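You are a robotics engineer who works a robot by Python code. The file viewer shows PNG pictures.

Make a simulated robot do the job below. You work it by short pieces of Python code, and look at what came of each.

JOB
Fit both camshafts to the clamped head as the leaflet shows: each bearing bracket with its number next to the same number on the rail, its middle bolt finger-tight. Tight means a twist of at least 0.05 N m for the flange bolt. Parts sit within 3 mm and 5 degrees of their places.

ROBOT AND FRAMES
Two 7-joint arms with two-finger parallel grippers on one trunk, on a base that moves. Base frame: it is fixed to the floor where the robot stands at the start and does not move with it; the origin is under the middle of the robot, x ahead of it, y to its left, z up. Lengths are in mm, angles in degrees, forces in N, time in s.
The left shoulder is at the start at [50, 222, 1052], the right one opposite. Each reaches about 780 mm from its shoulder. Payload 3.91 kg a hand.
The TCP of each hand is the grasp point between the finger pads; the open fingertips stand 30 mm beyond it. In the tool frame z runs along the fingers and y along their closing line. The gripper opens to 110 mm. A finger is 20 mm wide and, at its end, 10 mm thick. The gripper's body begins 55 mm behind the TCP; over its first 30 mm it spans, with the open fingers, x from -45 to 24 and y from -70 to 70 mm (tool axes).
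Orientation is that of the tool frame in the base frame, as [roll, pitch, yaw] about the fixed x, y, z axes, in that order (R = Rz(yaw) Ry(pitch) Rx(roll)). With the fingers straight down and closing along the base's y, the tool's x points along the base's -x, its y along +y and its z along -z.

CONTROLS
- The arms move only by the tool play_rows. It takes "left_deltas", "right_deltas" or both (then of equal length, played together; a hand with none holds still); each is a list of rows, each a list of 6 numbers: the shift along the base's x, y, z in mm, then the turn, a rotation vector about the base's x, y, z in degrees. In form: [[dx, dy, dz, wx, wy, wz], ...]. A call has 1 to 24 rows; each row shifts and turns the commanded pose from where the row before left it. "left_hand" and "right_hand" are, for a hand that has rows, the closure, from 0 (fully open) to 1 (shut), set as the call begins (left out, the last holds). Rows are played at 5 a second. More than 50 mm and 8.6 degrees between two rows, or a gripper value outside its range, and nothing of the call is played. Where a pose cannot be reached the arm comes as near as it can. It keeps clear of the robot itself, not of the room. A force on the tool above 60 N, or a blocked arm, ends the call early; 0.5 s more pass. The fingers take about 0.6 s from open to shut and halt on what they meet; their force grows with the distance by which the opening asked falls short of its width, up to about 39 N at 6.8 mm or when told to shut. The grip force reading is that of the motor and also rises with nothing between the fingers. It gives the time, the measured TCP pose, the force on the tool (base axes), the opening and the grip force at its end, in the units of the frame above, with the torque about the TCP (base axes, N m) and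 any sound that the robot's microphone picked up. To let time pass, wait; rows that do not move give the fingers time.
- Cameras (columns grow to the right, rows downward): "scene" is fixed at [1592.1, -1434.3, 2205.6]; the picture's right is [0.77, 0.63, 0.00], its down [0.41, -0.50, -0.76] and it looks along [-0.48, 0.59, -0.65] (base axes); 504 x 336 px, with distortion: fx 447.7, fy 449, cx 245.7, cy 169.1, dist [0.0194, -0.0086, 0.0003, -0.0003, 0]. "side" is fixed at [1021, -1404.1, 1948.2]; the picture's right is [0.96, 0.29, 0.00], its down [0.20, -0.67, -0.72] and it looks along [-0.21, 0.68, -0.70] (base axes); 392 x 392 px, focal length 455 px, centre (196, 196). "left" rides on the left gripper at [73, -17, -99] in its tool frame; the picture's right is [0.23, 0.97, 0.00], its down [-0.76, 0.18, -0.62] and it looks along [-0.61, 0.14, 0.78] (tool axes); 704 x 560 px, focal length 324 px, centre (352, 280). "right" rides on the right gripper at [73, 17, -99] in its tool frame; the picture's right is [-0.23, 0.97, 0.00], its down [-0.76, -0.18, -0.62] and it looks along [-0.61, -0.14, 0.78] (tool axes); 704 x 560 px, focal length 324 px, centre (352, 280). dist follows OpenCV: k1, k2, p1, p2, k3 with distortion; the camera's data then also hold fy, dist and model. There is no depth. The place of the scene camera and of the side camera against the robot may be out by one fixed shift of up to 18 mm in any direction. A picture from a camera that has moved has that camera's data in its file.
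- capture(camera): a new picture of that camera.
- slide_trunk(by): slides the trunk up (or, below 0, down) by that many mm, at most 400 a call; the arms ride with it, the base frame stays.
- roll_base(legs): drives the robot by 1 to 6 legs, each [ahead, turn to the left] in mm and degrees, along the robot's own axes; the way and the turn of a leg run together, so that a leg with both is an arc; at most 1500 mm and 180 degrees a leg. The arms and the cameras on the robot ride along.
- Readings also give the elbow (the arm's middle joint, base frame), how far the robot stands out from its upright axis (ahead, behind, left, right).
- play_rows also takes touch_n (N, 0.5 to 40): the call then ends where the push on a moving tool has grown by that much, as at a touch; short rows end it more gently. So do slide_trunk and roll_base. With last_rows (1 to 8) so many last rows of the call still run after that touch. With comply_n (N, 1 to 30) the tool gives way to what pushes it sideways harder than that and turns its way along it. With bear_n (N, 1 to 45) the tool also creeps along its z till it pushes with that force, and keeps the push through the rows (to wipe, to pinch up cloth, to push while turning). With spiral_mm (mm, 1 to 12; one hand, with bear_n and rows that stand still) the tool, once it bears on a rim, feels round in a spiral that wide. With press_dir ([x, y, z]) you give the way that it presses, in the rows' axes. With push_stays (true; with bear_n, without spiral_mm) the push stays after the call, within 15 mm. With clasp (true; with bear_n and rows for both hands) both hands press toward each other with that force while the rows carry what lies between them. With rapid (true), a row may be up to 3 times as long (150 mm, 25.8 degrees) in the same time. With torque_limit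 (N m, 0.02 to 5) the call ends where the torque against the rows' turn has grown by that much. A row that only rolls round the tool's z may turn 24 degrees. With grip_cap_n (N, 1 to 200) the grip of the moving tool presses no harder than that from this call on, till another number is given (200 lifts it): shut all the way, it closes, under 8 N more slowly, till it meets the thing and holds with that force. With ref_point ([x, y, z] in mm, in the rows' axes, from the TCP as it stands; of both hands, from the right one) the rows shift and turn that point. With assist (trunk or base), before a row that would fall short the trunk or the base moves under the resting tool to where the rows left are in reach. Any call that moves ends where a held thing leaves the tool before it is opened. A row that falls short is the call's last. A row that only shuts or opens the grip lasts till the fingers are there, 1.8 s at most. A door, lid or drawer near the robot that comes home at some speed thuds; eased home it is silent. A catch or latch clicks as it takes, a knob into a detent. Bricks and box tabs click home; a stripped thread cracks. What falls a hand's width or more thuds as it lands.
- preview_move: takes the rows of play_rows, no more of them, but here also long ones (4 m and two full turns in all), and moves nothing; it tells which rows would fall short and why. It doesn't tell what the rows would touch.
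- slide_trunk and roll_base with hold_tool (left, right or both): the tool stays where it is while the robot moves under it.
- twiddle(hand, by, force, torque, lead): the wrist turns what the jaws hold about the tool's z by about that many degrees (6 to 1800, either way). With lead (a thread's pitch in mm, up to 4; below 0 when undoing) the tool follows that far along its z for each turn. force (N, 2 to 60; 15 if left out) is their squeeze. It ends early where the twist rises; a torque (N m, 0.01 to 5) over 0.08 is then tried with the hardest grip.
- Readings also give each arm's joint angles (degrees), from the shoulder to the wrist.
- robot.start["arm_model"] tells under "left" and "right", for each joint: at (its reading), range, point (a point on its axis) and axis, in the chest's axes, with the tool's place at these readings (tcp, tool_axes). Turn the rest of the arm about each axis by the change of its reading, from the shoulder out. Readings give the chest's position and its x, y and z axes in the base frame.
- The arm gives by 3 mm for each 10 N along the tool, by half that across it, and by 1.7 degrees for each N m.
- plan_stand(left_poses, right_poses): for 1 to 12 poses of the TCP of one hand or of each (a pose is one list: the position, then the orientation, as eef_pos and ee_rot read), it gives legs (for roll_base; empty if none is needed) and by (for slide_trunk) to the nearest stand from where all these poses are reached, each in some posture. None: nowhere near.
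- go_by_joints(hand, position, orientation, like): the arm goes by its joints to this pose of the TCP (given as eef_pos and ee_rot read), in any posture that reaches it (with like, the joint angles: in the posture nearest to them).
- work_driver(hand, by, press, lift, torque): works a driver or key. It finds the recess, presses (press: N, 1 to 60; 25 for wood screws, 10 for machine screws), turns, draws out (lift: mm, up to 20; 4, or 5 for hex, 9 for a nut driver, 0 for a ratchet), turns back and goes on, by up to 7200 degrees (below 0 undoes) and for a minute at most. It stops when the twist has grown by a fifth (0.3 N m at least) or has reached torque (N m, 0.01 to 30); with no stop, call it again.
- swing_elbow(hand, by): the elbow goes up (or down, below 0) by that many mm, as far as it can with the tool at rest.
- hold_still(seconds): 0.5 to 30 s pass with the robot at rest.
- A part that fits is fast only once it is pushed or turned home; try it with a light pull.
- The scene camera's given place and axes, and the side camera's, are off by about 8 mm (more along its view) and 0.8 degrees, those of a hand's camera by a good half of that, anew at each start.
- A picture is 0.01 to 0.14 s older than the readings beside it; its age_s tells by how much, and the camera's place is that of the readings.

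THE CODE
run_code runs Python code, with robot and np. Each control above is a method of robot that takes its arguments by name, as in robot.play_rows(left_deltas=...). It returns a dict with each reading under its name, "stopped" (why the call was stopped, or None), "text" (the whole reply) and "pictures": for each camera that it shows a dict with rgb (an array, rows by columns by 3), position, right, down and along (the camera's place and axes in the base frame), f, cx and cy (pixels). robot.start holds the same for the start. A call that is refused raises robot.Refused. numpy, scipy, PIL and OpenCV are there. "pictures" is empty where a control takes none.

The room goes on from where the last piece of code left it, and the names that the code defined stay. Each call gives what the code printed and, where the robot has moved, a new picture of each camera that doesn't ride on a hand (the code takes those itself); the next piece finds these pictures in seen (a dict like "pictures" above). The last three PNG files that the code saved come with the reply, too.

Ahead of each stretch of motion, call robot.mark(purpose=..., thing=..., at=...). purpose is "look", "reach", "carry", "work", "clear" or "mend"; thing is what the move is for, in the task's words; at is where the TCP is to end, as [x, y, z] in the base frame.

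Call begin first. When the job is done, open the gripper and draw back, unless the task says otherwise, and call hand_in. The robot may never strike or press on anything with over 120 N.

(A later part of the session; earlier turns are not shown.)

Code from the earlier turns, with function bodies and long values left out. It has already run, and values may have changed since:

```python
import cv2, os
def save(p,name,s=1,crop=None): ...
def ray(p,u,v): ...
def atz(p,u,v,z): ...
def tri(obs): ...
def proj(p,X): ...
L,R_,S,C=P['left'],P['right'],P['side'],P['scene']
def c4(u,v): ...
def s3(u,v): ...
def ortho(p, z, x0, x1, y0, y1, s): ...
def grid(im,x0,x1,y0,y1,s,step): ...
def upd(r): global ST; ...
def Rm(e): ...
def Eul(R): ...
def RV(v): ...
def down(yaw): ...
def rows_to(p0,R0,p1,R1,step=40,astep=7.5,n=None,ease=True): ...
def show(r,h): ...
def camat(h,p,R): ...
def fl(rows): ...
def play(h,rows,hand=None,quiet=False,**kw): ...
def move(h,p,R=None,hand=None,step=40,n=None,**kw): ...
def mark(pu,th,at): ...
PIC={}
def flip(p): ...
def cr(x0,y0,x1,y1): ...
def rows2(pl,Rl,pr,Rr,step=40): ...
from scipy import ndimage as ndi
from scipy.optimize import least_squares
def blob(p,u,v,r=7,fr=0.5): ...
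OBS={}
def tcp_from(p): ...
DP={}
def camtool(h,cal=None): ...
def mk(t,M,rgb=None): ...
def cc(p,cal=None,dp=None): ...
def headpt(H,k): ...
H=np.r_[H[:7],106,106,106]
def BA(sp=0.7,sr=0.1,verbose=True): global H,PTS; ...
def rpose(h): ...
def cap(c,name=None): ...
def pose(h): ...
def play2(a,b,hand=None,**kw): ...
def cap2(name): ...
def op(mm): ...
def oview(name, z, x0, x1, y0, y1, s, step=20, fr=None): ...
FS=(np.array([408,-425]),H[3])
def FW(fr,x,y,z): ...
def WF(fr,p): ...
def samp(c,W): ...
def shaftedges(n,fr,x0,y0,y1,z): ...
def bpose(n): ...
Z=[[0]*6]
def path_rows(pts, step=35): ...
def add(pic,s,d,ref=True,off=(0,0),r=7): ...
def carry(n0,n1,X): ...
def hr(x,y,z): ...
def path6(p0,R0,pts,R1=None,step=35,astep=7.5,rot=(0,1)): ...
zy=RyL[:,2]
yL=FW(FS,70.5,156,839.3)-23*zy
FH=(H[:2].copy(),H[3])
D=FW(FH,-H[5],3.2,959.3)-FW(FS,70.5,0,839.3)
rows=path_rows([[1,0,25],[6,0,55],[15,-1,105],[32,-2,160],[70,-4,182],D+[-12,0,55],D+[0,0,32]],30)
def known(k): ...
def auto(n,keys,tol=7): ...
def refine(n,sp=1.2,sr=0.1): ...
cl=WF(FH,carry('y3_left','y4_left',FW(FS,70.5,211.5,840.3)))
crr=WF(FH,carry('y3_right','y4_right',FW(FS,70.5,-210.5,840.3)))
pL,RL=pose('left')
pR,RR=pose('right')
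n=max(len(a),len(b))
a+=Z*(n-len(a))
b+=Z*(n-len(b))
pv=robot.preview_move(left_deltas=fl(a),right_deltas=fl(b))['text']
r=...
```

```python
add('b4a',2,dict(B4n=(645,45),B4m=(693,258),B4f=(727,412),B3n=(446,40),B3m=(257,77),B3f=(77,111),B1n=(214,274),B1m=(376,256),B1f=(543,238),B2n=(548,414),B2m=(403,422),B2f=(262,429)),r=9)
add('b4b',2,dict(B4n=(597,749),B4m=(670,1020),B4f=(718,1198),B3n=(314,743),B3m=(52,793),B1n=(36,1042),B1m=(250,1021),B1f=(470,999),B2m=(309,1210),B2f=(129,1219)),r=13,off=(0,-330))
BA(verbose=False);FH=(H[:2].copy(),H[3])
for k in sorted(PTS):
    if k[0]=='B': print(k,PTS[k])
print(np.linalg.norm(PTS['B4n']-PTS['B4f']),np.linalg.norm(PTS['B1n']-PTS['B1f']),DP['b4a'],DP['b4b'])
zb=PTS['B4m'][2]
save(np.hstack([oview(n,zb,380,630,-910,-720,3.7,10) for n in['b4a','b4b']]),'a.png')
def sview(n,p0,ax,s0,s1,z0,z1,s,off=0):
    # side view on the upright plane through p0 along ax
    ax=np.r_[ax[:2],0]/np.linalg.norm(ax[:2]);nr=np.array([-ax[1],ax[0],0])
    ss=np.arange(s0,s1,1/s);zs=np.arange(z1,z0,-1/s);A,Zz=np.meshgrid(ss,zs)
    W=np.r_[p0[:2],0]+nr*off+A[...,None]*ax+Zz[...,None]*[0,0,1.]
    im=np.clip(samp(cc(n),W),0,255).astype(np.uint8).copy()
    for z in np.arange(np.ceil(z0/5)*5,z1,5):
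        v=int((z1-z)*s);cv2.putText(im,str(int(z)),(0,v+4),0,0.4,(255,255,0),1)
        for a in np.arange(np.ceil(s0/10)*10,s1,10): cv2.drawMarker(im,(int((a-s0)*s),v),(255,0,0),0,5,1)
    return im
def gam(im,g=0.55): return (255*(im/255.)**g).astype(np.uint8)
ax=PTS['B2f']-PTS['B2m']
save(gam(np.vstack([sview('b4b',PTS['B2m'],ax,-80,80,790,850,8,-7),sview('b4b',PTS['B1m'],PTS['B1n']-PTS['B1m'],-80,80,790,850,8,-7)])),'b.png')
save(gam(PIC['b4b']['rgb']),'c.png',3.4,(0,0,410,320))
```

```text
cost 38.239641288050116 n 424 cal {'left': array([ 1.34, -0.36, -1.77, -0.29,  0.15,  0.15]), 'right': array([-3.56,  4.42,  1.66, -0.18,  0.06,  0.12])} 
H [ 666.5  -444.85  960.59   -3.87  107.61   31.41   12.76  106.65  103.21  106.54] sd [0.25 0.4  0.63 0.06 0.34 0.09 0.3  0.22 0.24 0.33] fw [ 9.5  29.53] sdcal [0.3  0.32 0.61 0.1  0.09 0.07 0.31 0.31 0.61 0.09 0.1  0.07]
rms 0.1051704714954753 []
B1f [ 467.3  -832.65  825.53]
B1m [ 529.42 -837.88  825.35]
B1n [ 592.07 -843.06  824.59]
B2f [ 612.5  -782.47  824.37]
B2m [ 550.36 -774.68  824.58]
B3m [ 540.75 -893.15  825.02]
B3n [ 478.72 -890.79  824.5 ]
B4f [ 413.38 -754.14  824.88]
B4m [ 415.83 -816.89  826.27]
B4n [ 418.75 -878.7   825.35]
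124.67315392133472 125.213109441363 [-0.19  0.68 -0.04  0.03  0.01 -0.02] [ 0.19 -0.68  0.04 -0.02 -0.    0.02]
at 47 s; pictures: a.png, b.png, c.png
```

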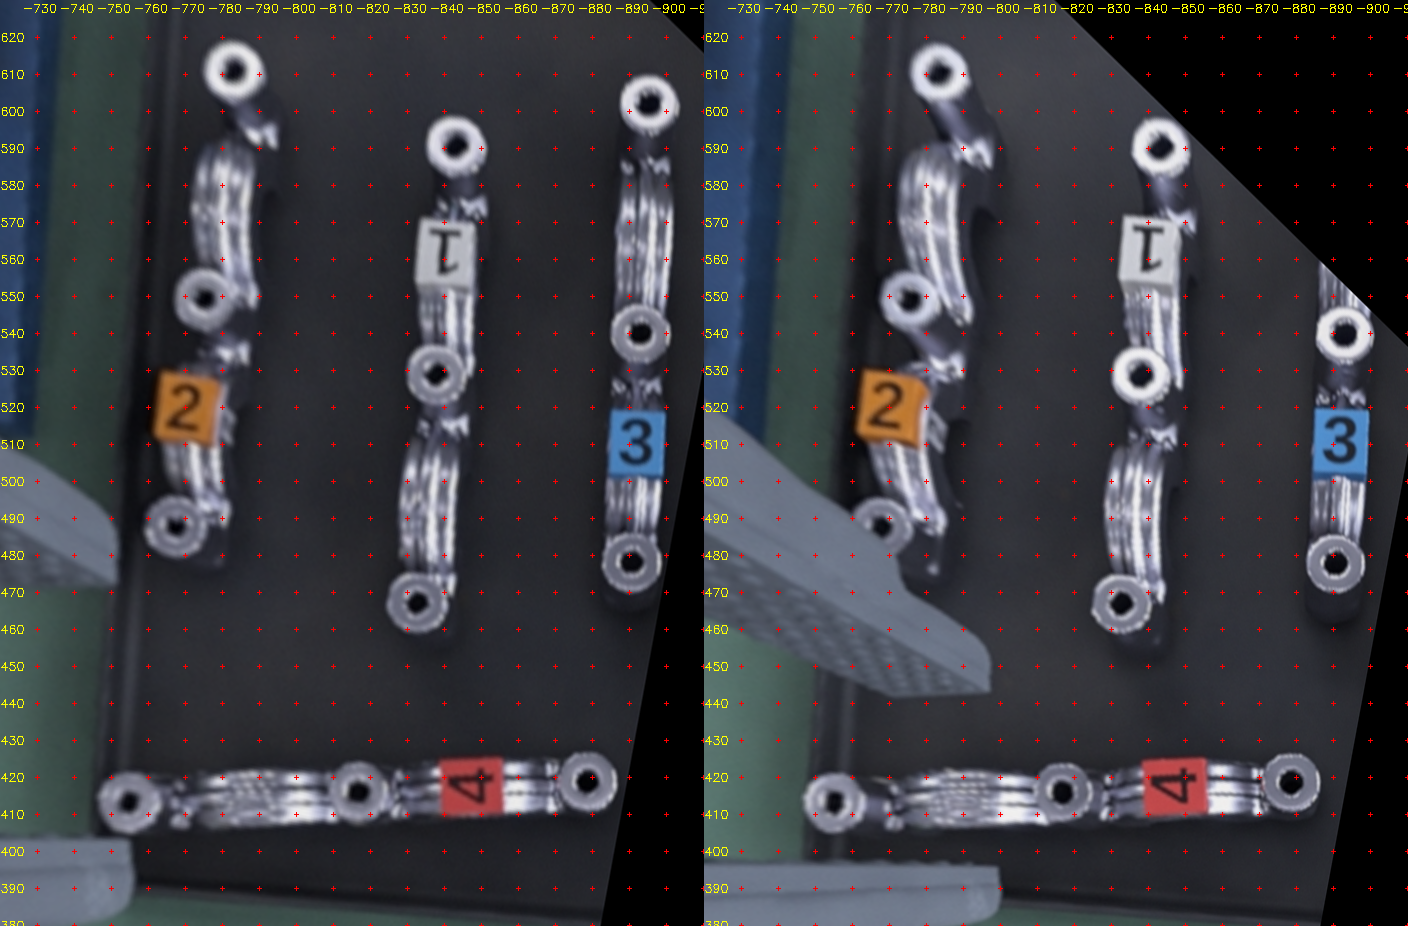

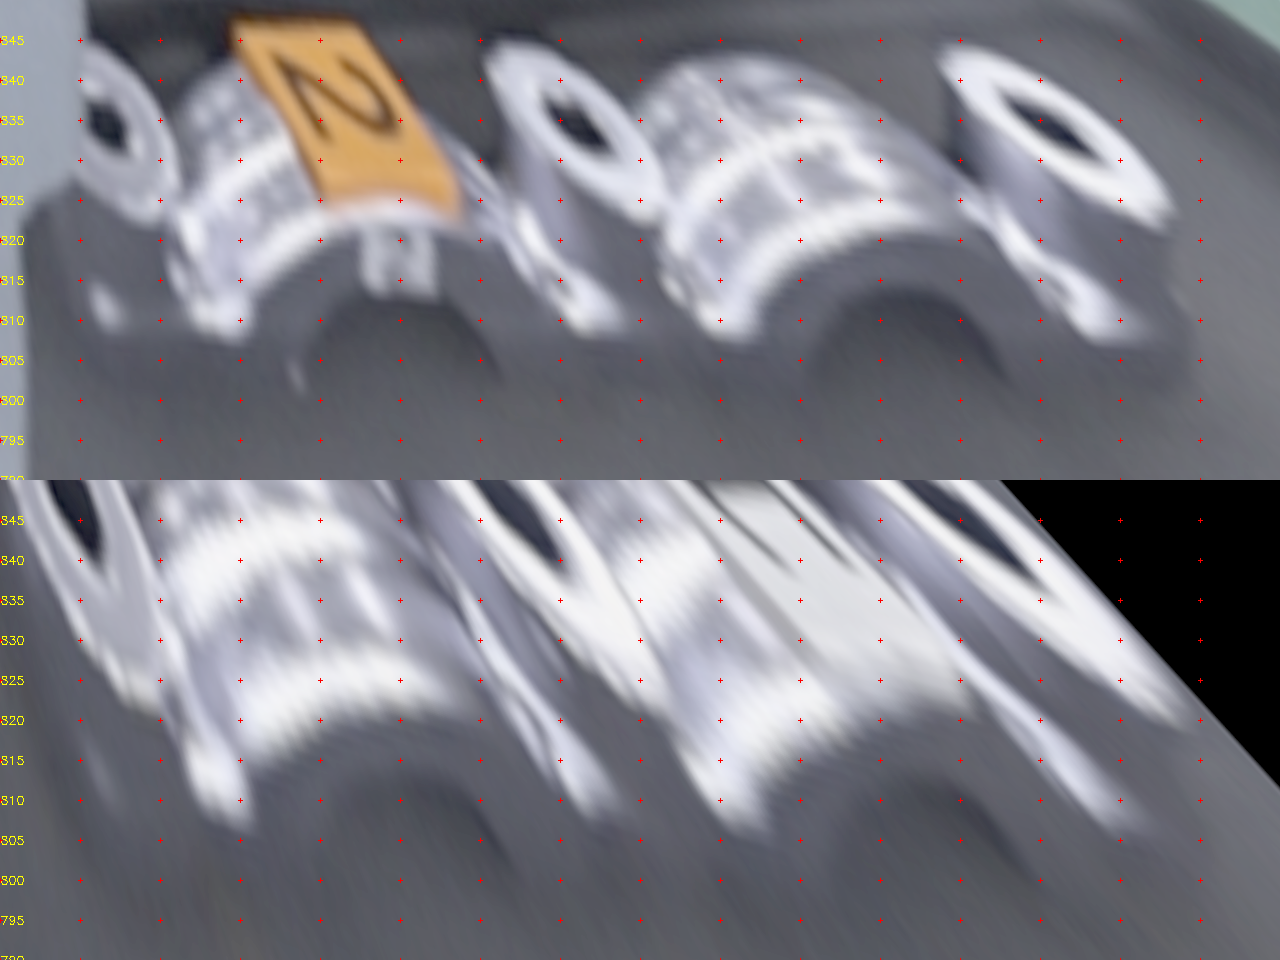

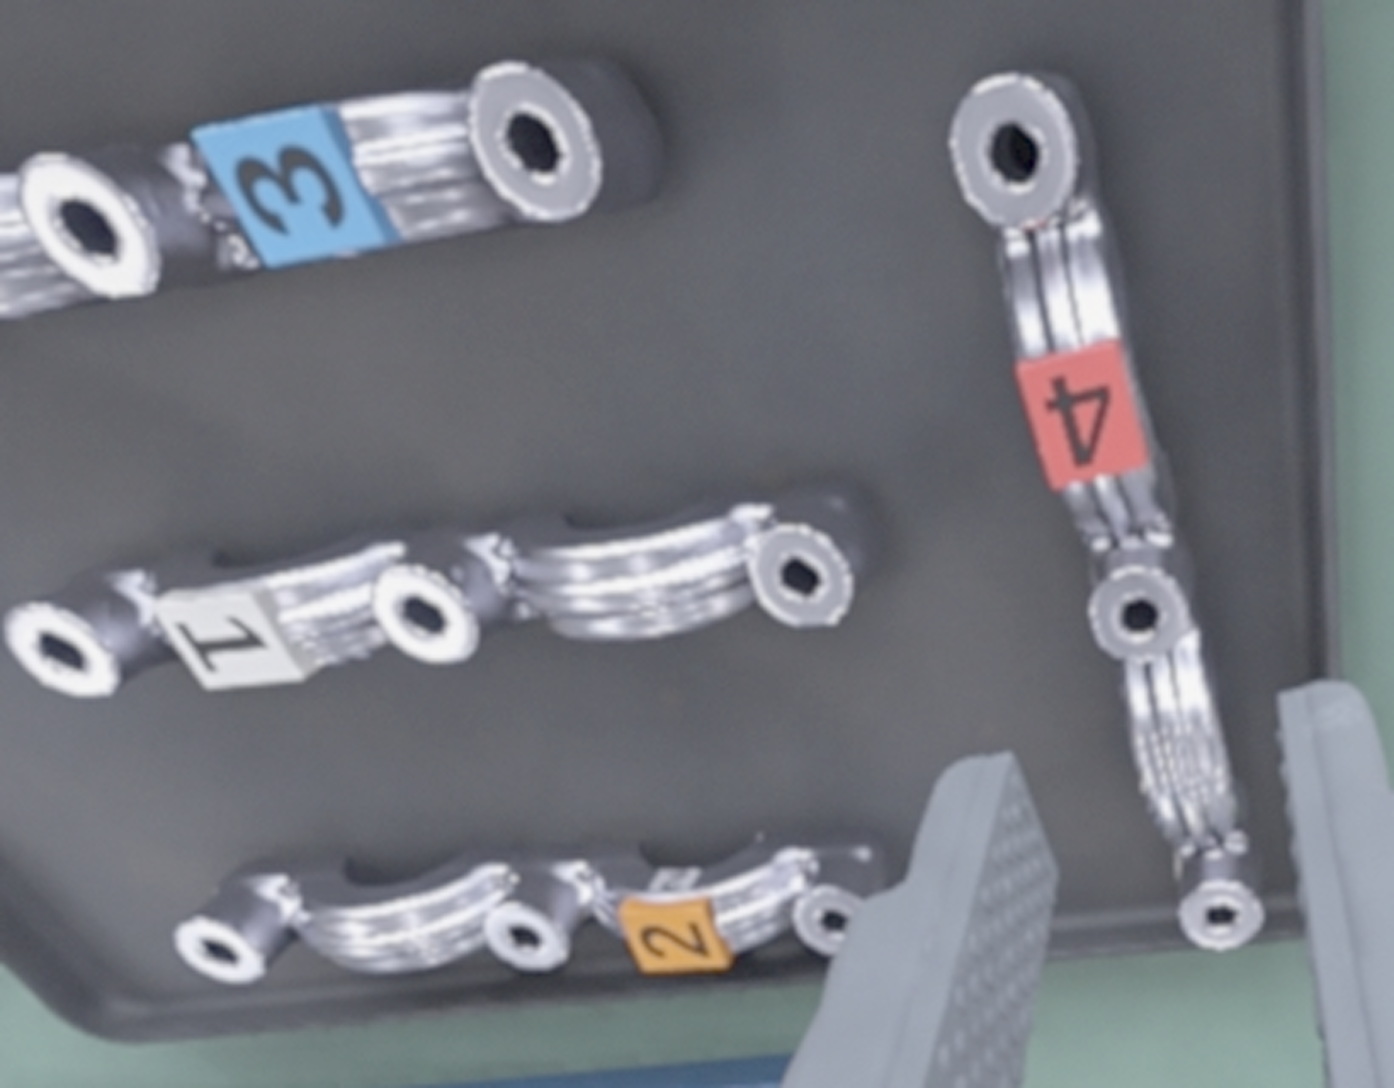

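```python
def yaw_of(pn,pf):  # yaw of a downward tool whose +x points from pf to pn
    d=pn-pf;return np.degrees(np.arctan2(-d[1],-d[0]))
c=(PTS['B4n']+PTS['B4m']+PTS['B4f'])/3
r=play('right',rows_to(*bpose('b4b'),[c[0],c[1],840.5],down(yaw_of(PTS['B4n'],PTS['B4f'])),n=4))
if r['stopped'] is None and np.abs(r['right_contact_force']).max()<3: r=play('right',Z*3,1.0)
p=cap('right','b4c');print(p['tcp'][0],c)
save(p,'a.png',2,(0,0,704,380))
```

```text
t 48.2 stop None | right [ 415.9 -817.9  841.9] [179.7   0.  -87.6] F [-0.1  0.2 -1.1] T [-0.01 -0.03  0.02] open 33.9 gf 0.0
t 49.1 stop None | right [ 415.9 -817.9  841.9] [179.8   0.  -87.6] F [-0.5  0.7 -0.9] T [ 0.   -0.02  0.  ] open 15.1 gf 39.3
[ 416.67 -816.84  841.81] [ 415.99 -816.58  825.5 ]
at 49 s; pictures: scene, side, a.png
```

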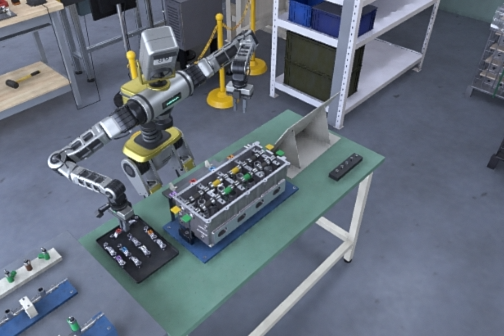

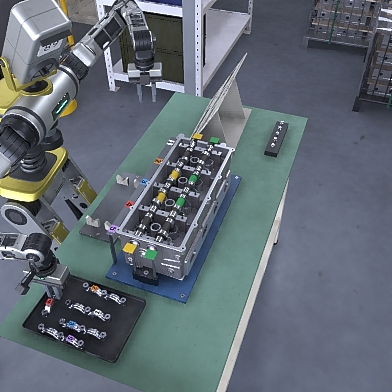

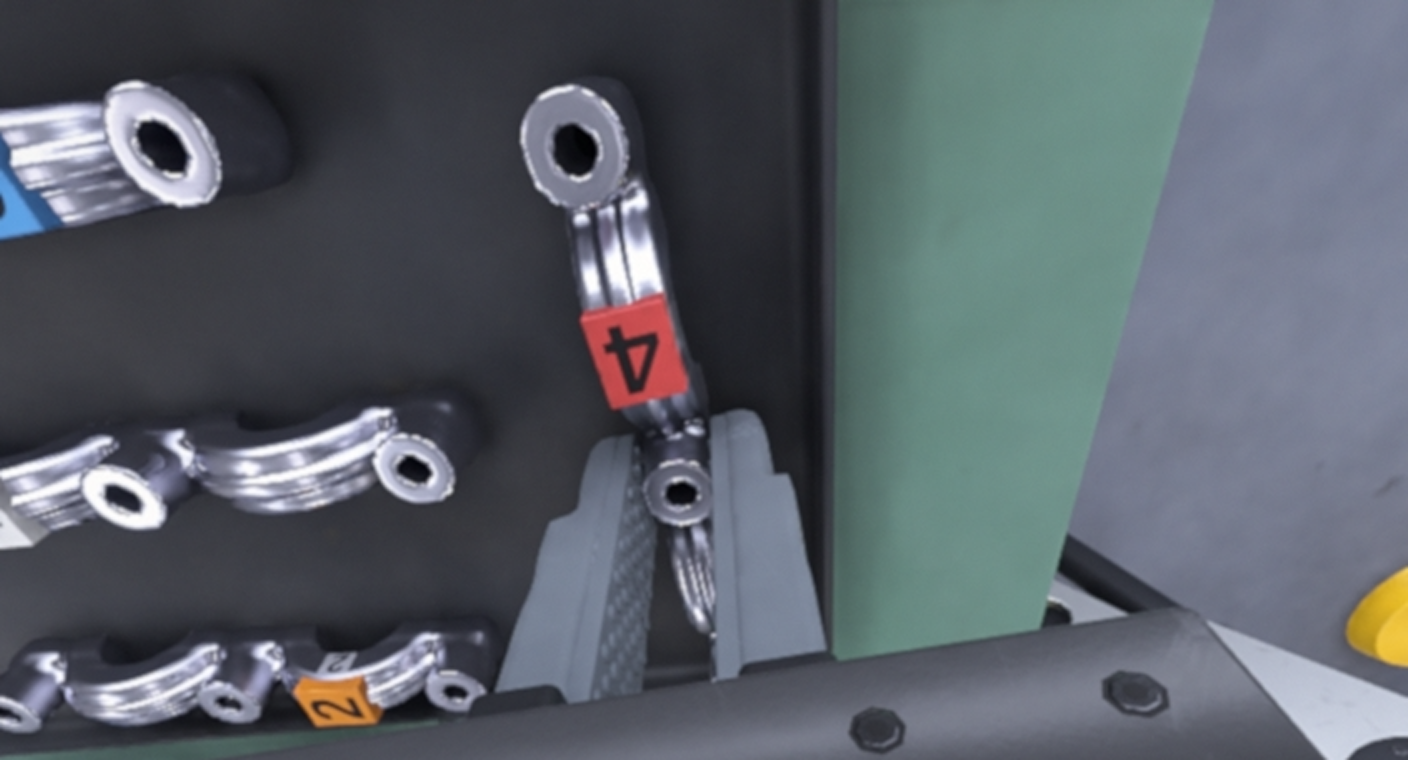

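```python
def toolcam(n):
    p=PIC[n];return mk(*camtool(p['cam']),p['rgb'])
def circ(c,X,r0,dr=1.3,sign=-1,it=3):
    # fit a circle in the plane z=X[2]; sign -1: bright inside
    X=np.array(X,float);th=np.linspace(0,2*np.pi,72,endpoint=False);U=np.stack([np.cos(th),np.sin(th),0*th],1)
    for _ in range(it):
        rs=np.arange(r0-dr,r0+dr,0.05);g=samp(c,X+U[:,None]*rs[None,:,None]).mean(-1)
        d=ndi.gaussian_filter1d(g,3,axis=1,order=1)*sign;e=rs[d.argmax(1)];w=d.max(1);w=np.clip(w/np.median(w),0,1)
        s=least_squares(lambda q:w*(q[0]*U[:,0]+q[1]*U[:,1]+q[2]-e),[0,0,r0],loss='cauchy',f_scale=0.12);X[:2]+=s.x[:2];r0=s.x[2]
    return X,r0
def inhand(n,z0=17.5):
    c=toolcam(n);z=z0;A=np.array([63,0,z]);M=np.array([0,0,z])
    out=[]
    for X,r in((A,20),(M,12)):
        u,v=proj(c,X);g=ndi.gaussian_filter(cv2.cvtColor(c['rgb'],cv2.COLOR_RGB2GRAY).astype(float),r/4)-ndi.gaussian_filter(cv2.cvtColor(c['rgb'],cv2.COLOR_RGB2GRAY).astype(float),r/2)
        t=int(r*.75);w=g[int(v)-t:int(v)+t+1,int(u)-t:int(u)+t+1];i,j=np.unravel_index(w.argmin(),w.shape)
        out.append(atz(c,*blob(PIC[n],int(u)-t+j,int(v)-t+i,r=r),z))
    (A,ra),(M,rm)=circ(c,out[0],8),circ(c,out[1],8)
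    k=63/np.linalg.norm(A-M);o=c['position'];print(n,'blob',out,'circ',A,M,ra,rm,'scaled',o+(A-o)*k,o+(M-o)*k)
    return A,M,o+(A-o)*k,o+(M-o)*k
add('b4c',2,dict(B3n=(162,146),B1m=(123,497),B1f=(413,468),B2m=(228,702)),r=18)
BA(verbose=False);FH=(H[:2].copy(),H[3]);Rh=RV([0,0,H[3]]);print(bpose('b4c')[0],PTS['B3n'],PTS['B1m'],PTS['B1f'])
inhand('b4c')
T=headpt(H,'M4')+[0,0,40]
mark('carry','bearing bracket 4',T)
p0,R0=pose('right')
rows=path6(p0,R0,[p0+[0,0,45],[430,-795,960],[465,-745,1035],[560,-645,1062],T+[-20,-20,50],T+[0,0,22]],down(H[3]),step=35,rot=(0.1,0.95))
pv=robot.preview_move(right_deltas=fl(rows))['text'];print(pv,len(rows))
if 'every row' in pv:
    r=play('right',rows+Z);p=cap('right','b4d');print(p['tcp'][0],T,r['right_joint angles']);inhand('b4d')
    save(p,'a.png',2,(0,0,704,380))
```

```text
cost 38.80038989222246 n 438 cal {'left': array([ 1.34, -0.37, -1.77, -0.29,  0.15,  0.15]), 'right': array([-3.59,  4.44,  1.65, -0.17,  0.07,  0.13])} 
H [ 666.5  -444.86  960.59   -3.87  107.61   31.41   12.77  106.65  103.21  106.53] sd [0.25 0.4  0.63 0.06 0.34 0.09 0.3  0.22 0.24 0.33] fw [ 9.5  29.54] sdcal [0.3  0.32 0.61 0.1  0.09 0.07 0.31 0.3  0.61 0.09 0.1  0.07]
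rms 0.1040465090800034 []
[ 416.33 -816.48  841.83] [ 478.83 -891.06  824.72] [ 530.1  -838.04  824.61] [ 467.63 -832.83  825.09]
b4c blob [array([62.56, -0.27, 17.5 ]), array([-0.2 , -0.02, 17.5 ])] circ [62.47 -0.25 17.5 ] [-0.12  0.05 17.5 ] 7.959133177860805 8.074551365991178 scaled [62.42 -0.39 18.24] [-0.58 -0.09 18.24]
every row is in reach 17
t 52.9 stop None | right [ 660.4 -552.7 1021.1] [-179.6    0.   176.2] F [ 1.   0.8 -0.8] T [ 0.01 -0.01  0.03] open 15.1 gf 38.5
[ 661.16 -549.51 1019.9 ] [ 659.31 -551.15 1000.59] [-57.8, 144.5, 54.3, 91.5, 115.9, -75.5, 52.2]
b4d blob [array([62.78, -1.17, 17.5 ]), array([-0.42, -0.05, 17.5 ])] circ [62.27 -0.37 17.5 ] [-0.13 -0.11 17.5 ] 7.9780375564986485 7.92426716325862 scaled [62.2  -0.57 18.59] [-0.8  -0.32 18.59]
at 53 s; pictures: scene, side, a.png
```

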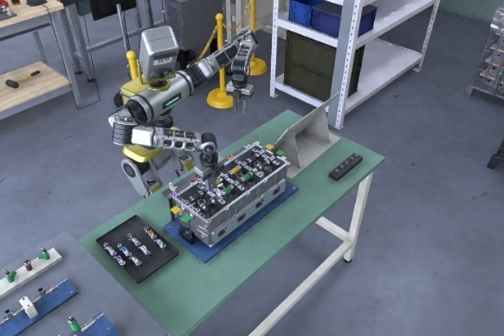

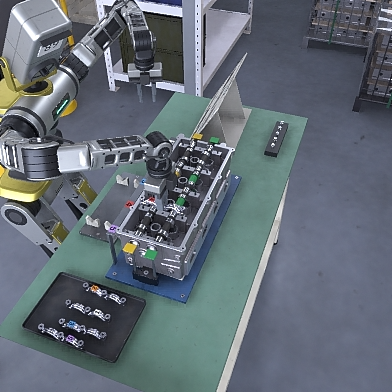

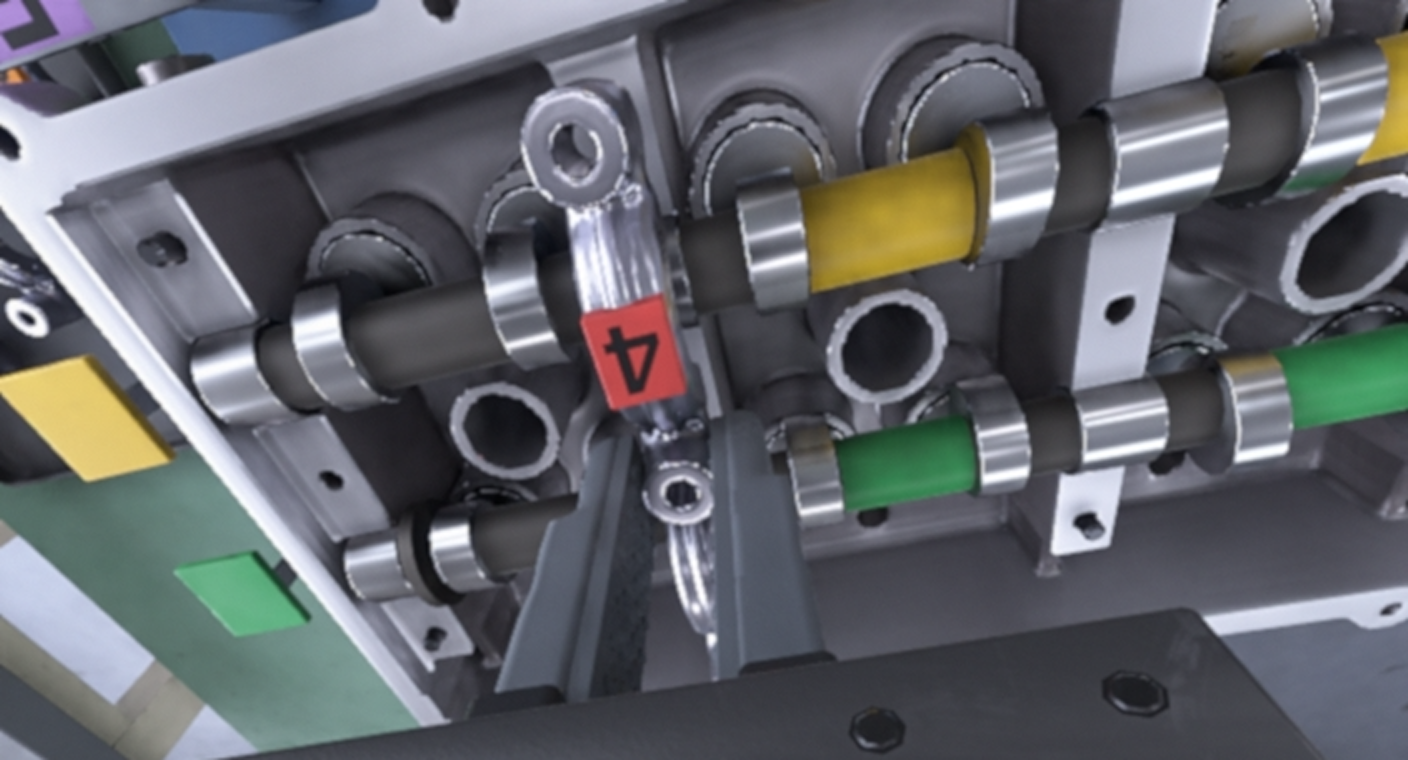

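```python
auto('b4d',['M3','M5','RF2','D3']);refine('b4d',sr=0.12)
def bstate(n,A,M,k):
    t,R=bpose(n);o=WF(FH,headpt(H,'M%d'%k));F=2*M-A
    e=[WF(FH,t+R@(X+[0,0,22.5]))-o for X in(A,M,F)];print('bottom holes rel. saddle',*e,'tilt',Rh.T@R[:,2]*57.3);return e
_,_,A4,M4=inhand('b4c')
bstate('b4d',A4,M4,4)
save(oview('b4d',H[2],-80,80,-230,20,5.5,10,FH),'a.png')
```

```text
Traceback (most recent call last):
  File "code32", line 2, in <module>
    auto('b4d',['M3','M5','RF2','D3']);refine('b4d',sr=0.12)
    ~~~~^^^^^^^^^^^^^^^^^^^^^^^^^^^^^^
  File "code26", line 9, in auto
    X=known(k);d=(X-c['position'])@c['along']
  File "code26", line 5, in known
    def known(k): return headpt(H,k) if (len(k)==2 and k[0] in 'MYG' and k[1].isdigit()) else PTS[k]
                                                                                              ~~~^^^
KeyError: 'RF2'
at 53 s; pictures: none, as the robot has not moved
```

```python
auto('b4d',['M3','M5']);refine('b4d',sr=0.12)
def bstate(n,A,M,k):
    t,R=bpose(n);o=WF(FH,headpt(H,'M%d'%k));F=2*M-A
    e=[WF(FH,t+R@(X+[0,0,22.5]))-o for X in(A,M,F)];print('bottom holes rel. saddle',*e,'tilt',Rh.T@R[:,2]*57.3);return e
_,_,A4,M4=inhand('b4c')
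bstate('b4d',A4,M4,4)
save(oview('b4d',H[2],-80,80,-230,20,5.5,10,FH),'a.png')
save(np.hstack([oview('h0_right',H[2],-80,80,y-15,y+15,7,10,FH) for y in(0,-106.5,-209.7)][::-1]+[oview('h0_left',H[2],-80,80,y-15,y+15,7,10,FH) for y in(0,107.6,214.3)]),'b.png')
```

```text
b4d [('M3', 0.2, 2.4), ('M5', 4.5, 1.0)]
b4d dp [-1.78 -0.81  1.27 -0.02  0.02 -0.01] res [ 0.03 -0.02 -0.12  0.01]
b4c blob [array([62.56, -0.27, 17.5 ]), array([-0.2 , -0.02, 17.5 ])] circ [62.47 -0.25 17.5 ] [-0.12  0.05 17.5 ] 7.959133177860805 8.074551365991178 scaled [62.42 -0.39 18.24] [-0.58 -0.09 18.24]
bottom holes rel. saddle [-62.4   -0.04  19.82] [ 0.6   0.44 19.83] [63.6   0.93 19.84] tilt [  0.01  -0.43 -57.3 ]
at 53 s; pictures: a.png, b.png
```

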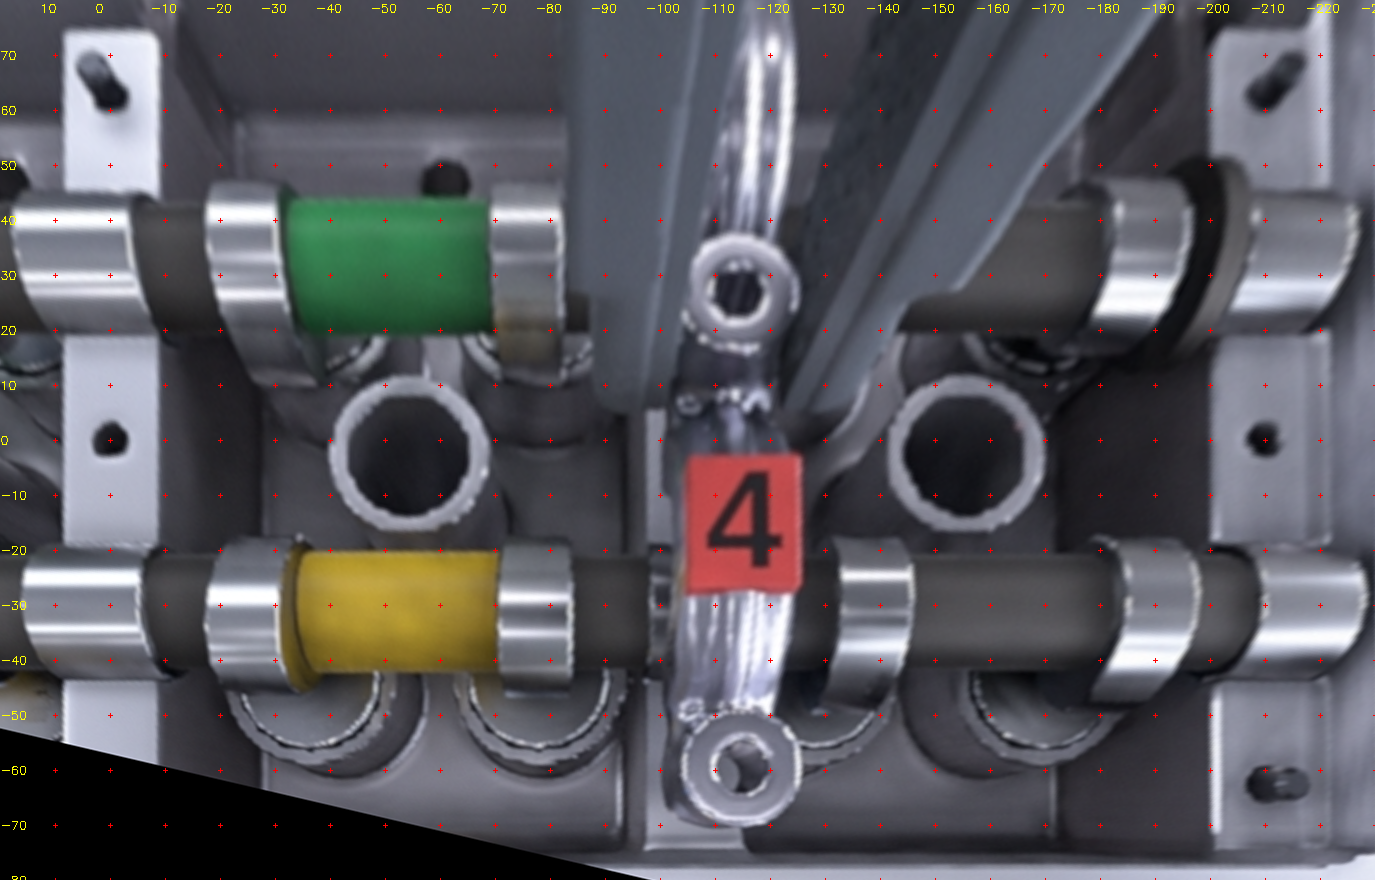

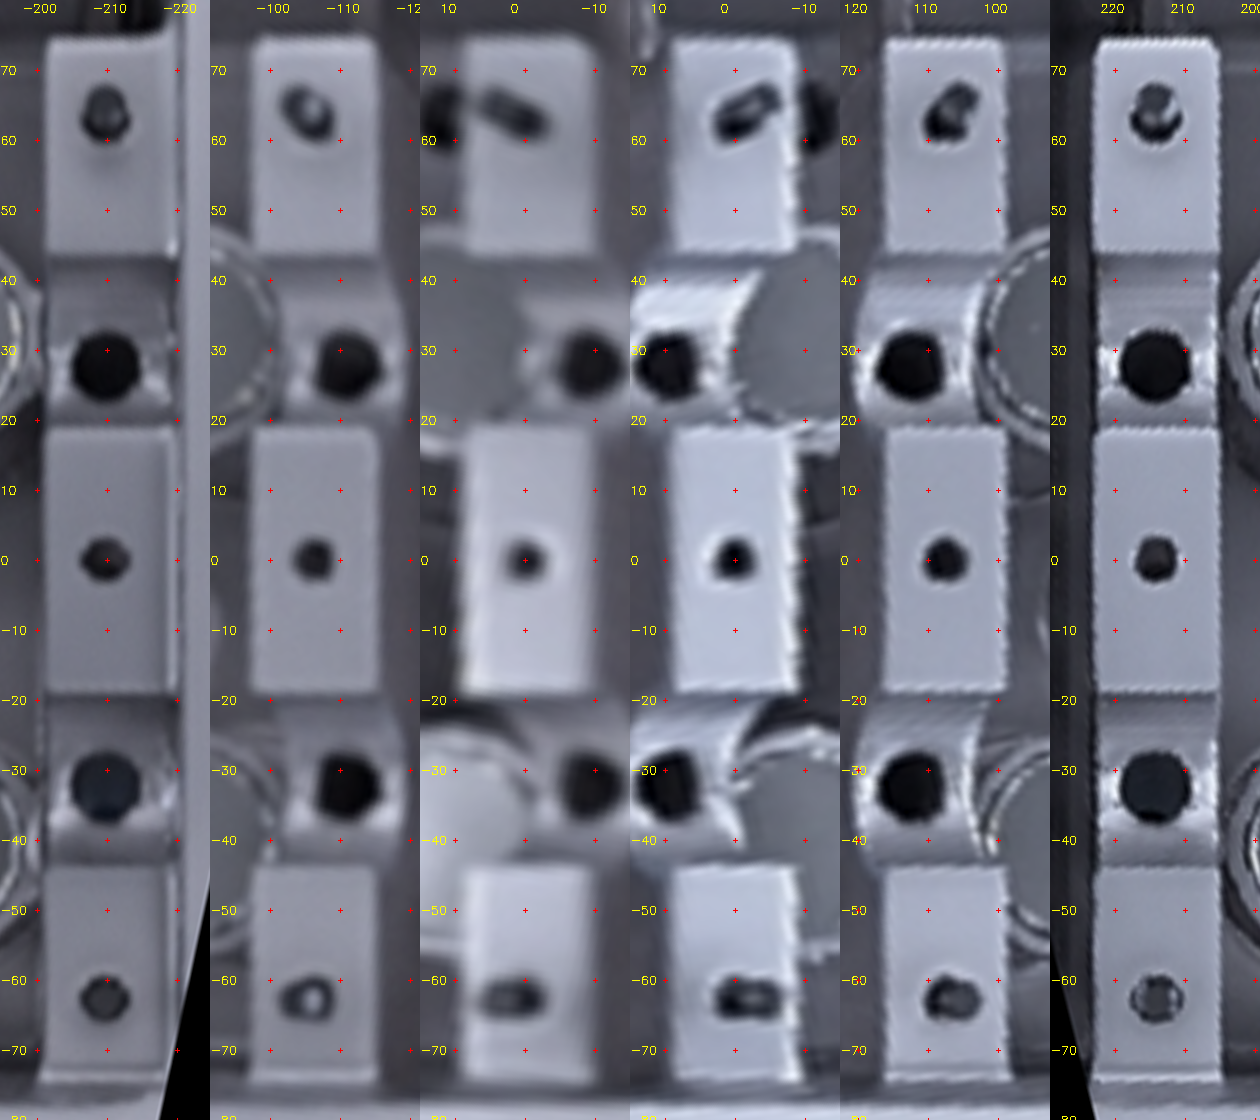

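```python
def corr(e,ztarget,n=2,R=None):
    A,M,F=e
    if A[0]>F[0]: A,F=F,A
    yw=np.degrees(np.arctan2(F[1]-A[1],F[0]-A[0]))
    d=Rh@np.array([-M[0],-M[1],ztarget-M[2]])
    return [list(np.r_[d,0,0,-yw]/n)]*n
e=bstate('b4d',A4,M4,4)
r=play('right',corr(e,9)+Z,touch_n=5)
p=cap('right','b4e');auto('b4e',['M3','M5']);refine('b4e');inhand('b4e');e=bstate('b4e',A4,M4,4)
save(p,'a.png',2,(0,0,704,380))
```

```text
bottom holes rel. saddle [-62.4   -0.04  19.82] [ 0.6   0.44 19.83] [63.6   0.93 19.84] tilt [  0.01  -0.43 -57.3 ]
t 53.8 stop None | right [ 660.8 -553.9 1010.4] [-179.8    0.1  175.9] F [ 0.1 -0.8 -0.6] T [ 0.01 -0.03  0.02] open 15.1 gf 38.8
b4e [('M3', -3.3, 5.2), ('M5', 1.0, 2.9)]
b4e dp [-2.    1.03  0.25 -0.01  0.01  0.05] res [ 0.03 -0.14 -0.01  0.09]
b4e blob [array([62.47, -0.42, 17.5 ]), array([-0.43, -0.03, 17.5 ])] circ [62.27 -0.36 17.5 ] [-0.14 -0.12 17.5 ] 7.997363451512435 7.941138896940985 scaled [62.2  -0.57 18.58] [-0.8  -0.32 18.58]
bottom holes rel. saddle [-63.64  -1.04   9.59] [-0.64 -0.97  9.75] [62.36 -0.9   9.92] tilt [  0.15  -0.29 -57.3 ]
at 54 s; pictures: scene, side, a.png
```

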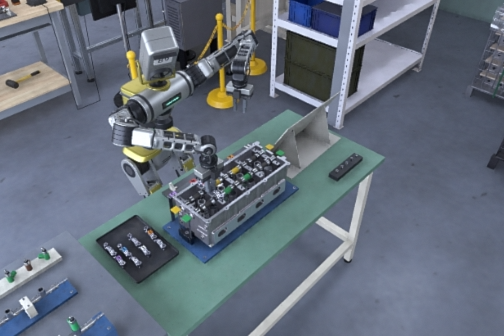

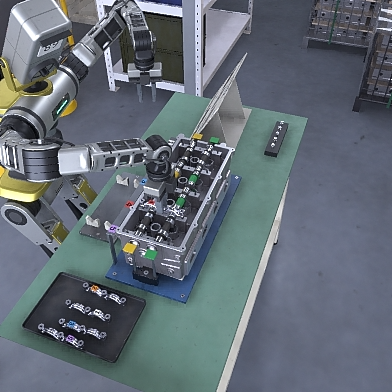

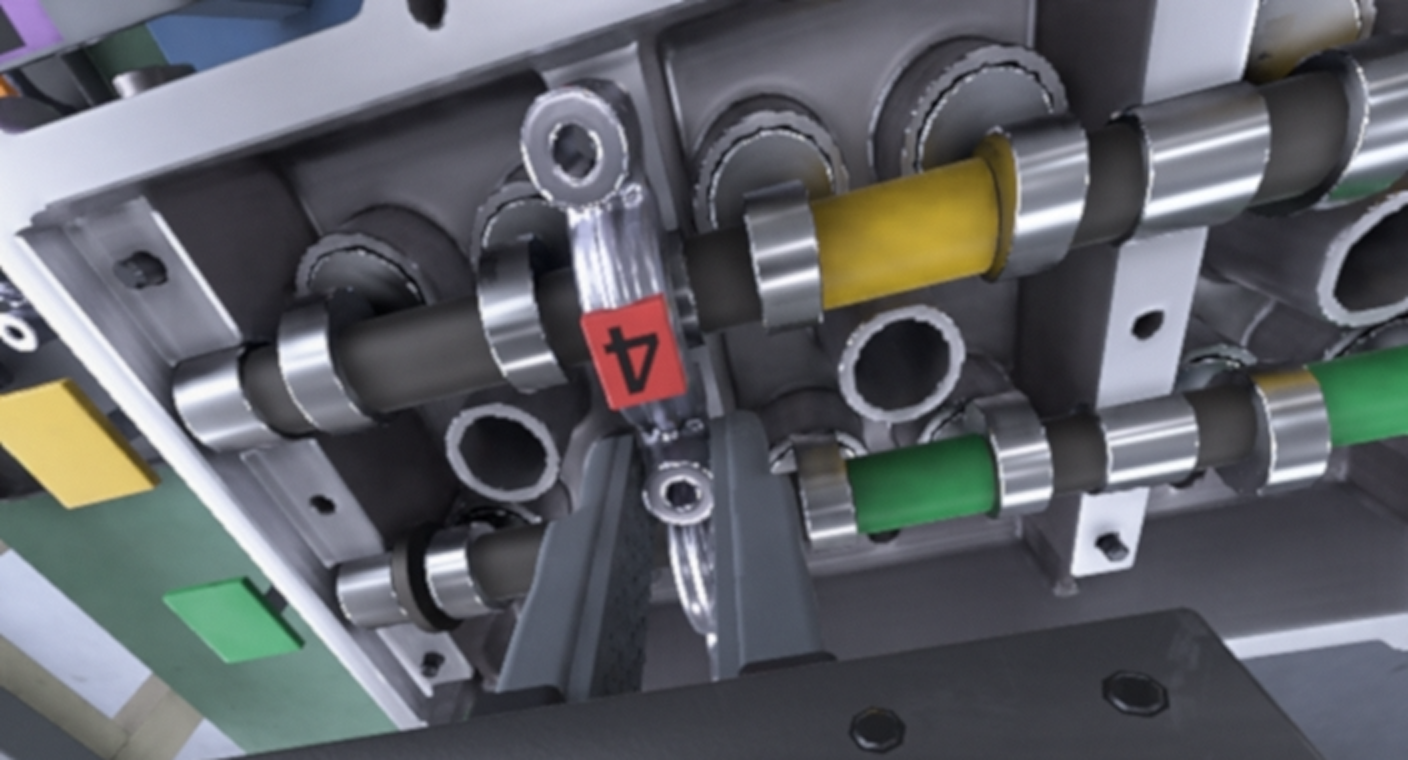

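```python
r=play('right',[hr(0.4,0.7,-1.5)]+[hr(0,0,-2.2)]*5+Z*2,touch_n=10)
p=cap('right','b4f');auto('b4f',['M3','M5']);refine('b4f');_,_,A,M=inhand('b4f');e=bstate('b4f',A,M,4)
save(p,'a.png',2,(0,0,704,380));print(r['text'])
```

```text
t 55.5 stop None | right [ 659.9 -550.8 1000.3] [-179.7    0.1  175.8] F [-0.4 -1.1  3.1] T [-0.02  0.03  0.02] open 15.1 gf 38.7
b4f [('M3', -1.1, 2.2), ('M5', 3.1, 0.9)]
b4f dp [-1.35 -0.2   0.9  -0.01  0.01 -0.  ] res [ 0.03 -0.02 -0.07  0.  ]
b4f blob [array([62.44, -0.36, 17.5 ]), array([-0.4 , -0.06, 17.5 ])] circ [62.21 -0.37 17.5 ] [-0.16 -0.13 17.5 ] 7.990988489380879 7.929874428539538 scaled [62.13 -0.59 18.64] [-0.87 -0.34 18.64]
bottom holes rel. saddle [-63.09  -0.16  -1.87] [-0.09 -0.14 -1.81] [62.91 -0.11 -1.75] tilt [  0.06  -0.33 -57.3 ]
t: 55.5
left_eef_pos: [467.7, -152.5, 1098.4]
left_ee_rot: [179.9, 0.0, 110.0]
left_contact_force: [-0.3, -0.8, -0.7]
left_mean force: [0.02, 0.31, -0.2]
left_ft_torque: [-0.02, -0.02, 0.03]
left_opening: 33.8
left_gripper_force: 0.2
left_joint angles: [134.8, 57.6, -110.8, 126.1, 118.9, -91.4, -9.6]
left_elbow: [310.8, 91.7, 1273.2]
right_eef_pos: [659.9, -550.8, 1000.3]
right_ee_rot: [-179.7, 0.1, 175.8]
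right_contact_force: [-0.4, -1.1, 3.1]
right_mean force: [0.02, -0.11, 1.91]
right_ft_torque: [-0.02, 0.03, 0.02]
right_opening: 15.1
right_gripper_force: 38.7
right_joint angles: [-60.6, 143.9, 54.5, 92.5, 113.4, -73.5, 53.7]
right_elbow: [466.7, -752.6, 1263.8]
right joints allow a turn about the tool's z of: [120.0, -220.0]
trunk travel left (down, up): [-395.0, 88.0]
robot x, y, heading: [168.7, -386.4, 4.0]
stands out: [530.0, 293.0, 528.0, 459.0]
chest position: [164.4, -387.3, 1152.8]
chest axes: [[0.9975, 0.07, 0.0001], [-0.07, 0.9975, 0.0], [-0.0001, 0.0, 1.0]]
at 56 s; pictures: scene, side, a.png
```

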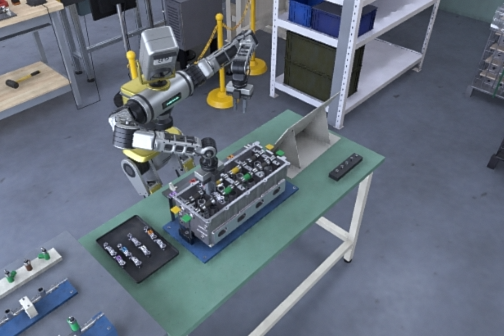

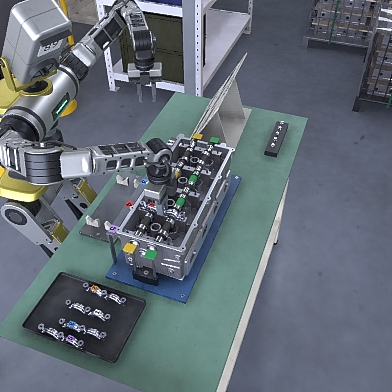

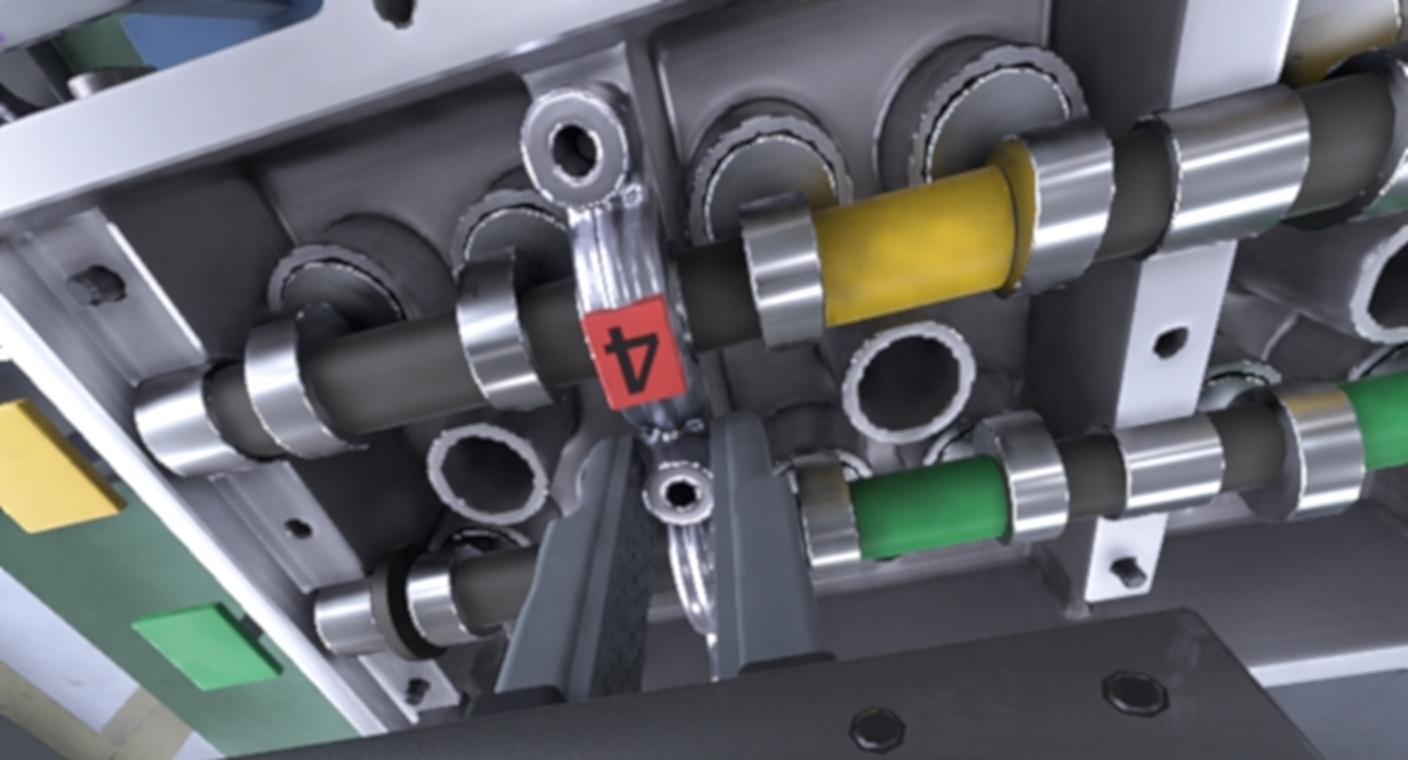

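```python
r=play('right',[hr(0,0,-1.3)]*2+Z*2);print(r['right_mean force'])
p=cap('right','b4g');auto('b4g',['M3','M5']);refine('b4g');_,_,A,M=inhand('b4g');e=bstate('b4g',A,M,4)
def release_and_go(thing,nextthing,pts,R1,grasp,opening=28,rot=(0.15,0.9),name=None):
    p0,R0=pose('right')
    rows=path6(p0+[0,0,25],R0,[p0+[0,-5,48]]+pts,R1,step=35,astep=8.3,rot=rot)
    up=[[0,0,8,0,0,0],[0,0,17,0,0,0]]
    pv=robot.preview_move(right_deltas=fl([list(np.sum(up+rows[:1],0))]+rows[1:]))['text'];print(pv,len(rows))
    if 'every row' not in pv: return None
    mark('clear',thing,p0+[0,0,25]);r=play('right',Z+up,op(opening))
    if name: cap('right',name)
    if r['stopped']: return None
    mark('reach',nextthing,grasp);r=play('right',rows);print(r['right_joint angles']);return r
c=PTS['B3m'];yw=yaw_of(PTS['B3n'],PTS['B3m'])
if e[1][2]<0:
    r=release_and_go('bearing bracket 4','bearing bracket 3',[[600,-700,1045],[555,-810,1010],[c[0],c[1]+8,925],[c[0],c[1],880]],down(yw),[c[0],c[1],841],name='b4h')
    p=cap('right','b3a');save(np.vstack([PIC['b4h']['rgb'][:330],p['rgb'][:330]]),'a.png',2)
```

```text
t 56.4 stop None | right [ 659.8 -550.8 1000.3] [-179.8    0.1  175.8] F [-0.4 -1.6  6.1] T [0.02 0.   0.01] open 15.1 gf 39.0
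[-0.12, -1.06, 5.88]
b4g [('M3', -1.0, 2.1), ('M5', 3.1, 0.9)]
b4g dp [-1.35 -0.23  0.86 -0.    0.01 -0.  ] res [ 0.03 -0.01 -0.07 -0.  ]
b4g blob [array([62.44, -0.36, 17.5 ]), array([-0.39, -0.06, 17.5 ])] circ [62.19 -0.37 17.5 ] [-0.15 -0.15 17.5 ] 7.99972888572417 7.957245640558227 scaled [62.11 -0.59 18.7 ] [-0.89 -0.38 18.7 ]
bottom holes rel. saddle [-63.13  -0.11  -1.98] [-0.13 -0.09 -1.91] [62.87 -0.08 -1.83] tilt [  0.06  -0.29 -57.3 ]
every row is in reach 15
t 58.1 stop None | right [ 660.2 -552.2 1022.2] [-179.7    0.1  175.8] F [1.  0.4 1. ] T [ 0.   -0.02 -0.02] open 28.5 gf 0.1
t 61.5 stop None | right [ 540.9 -895.3  877. ] [179.9  -0.2 177.5] F [0.8 0.3 0. ] T [0.04 0.02 0.02] open 28.5 gf 0.1
[-46.4, 87.6, 32.1, 92.4, 87.9, -76.1, 7.6]
at 62 s; pictures: scene, side, a.png
```

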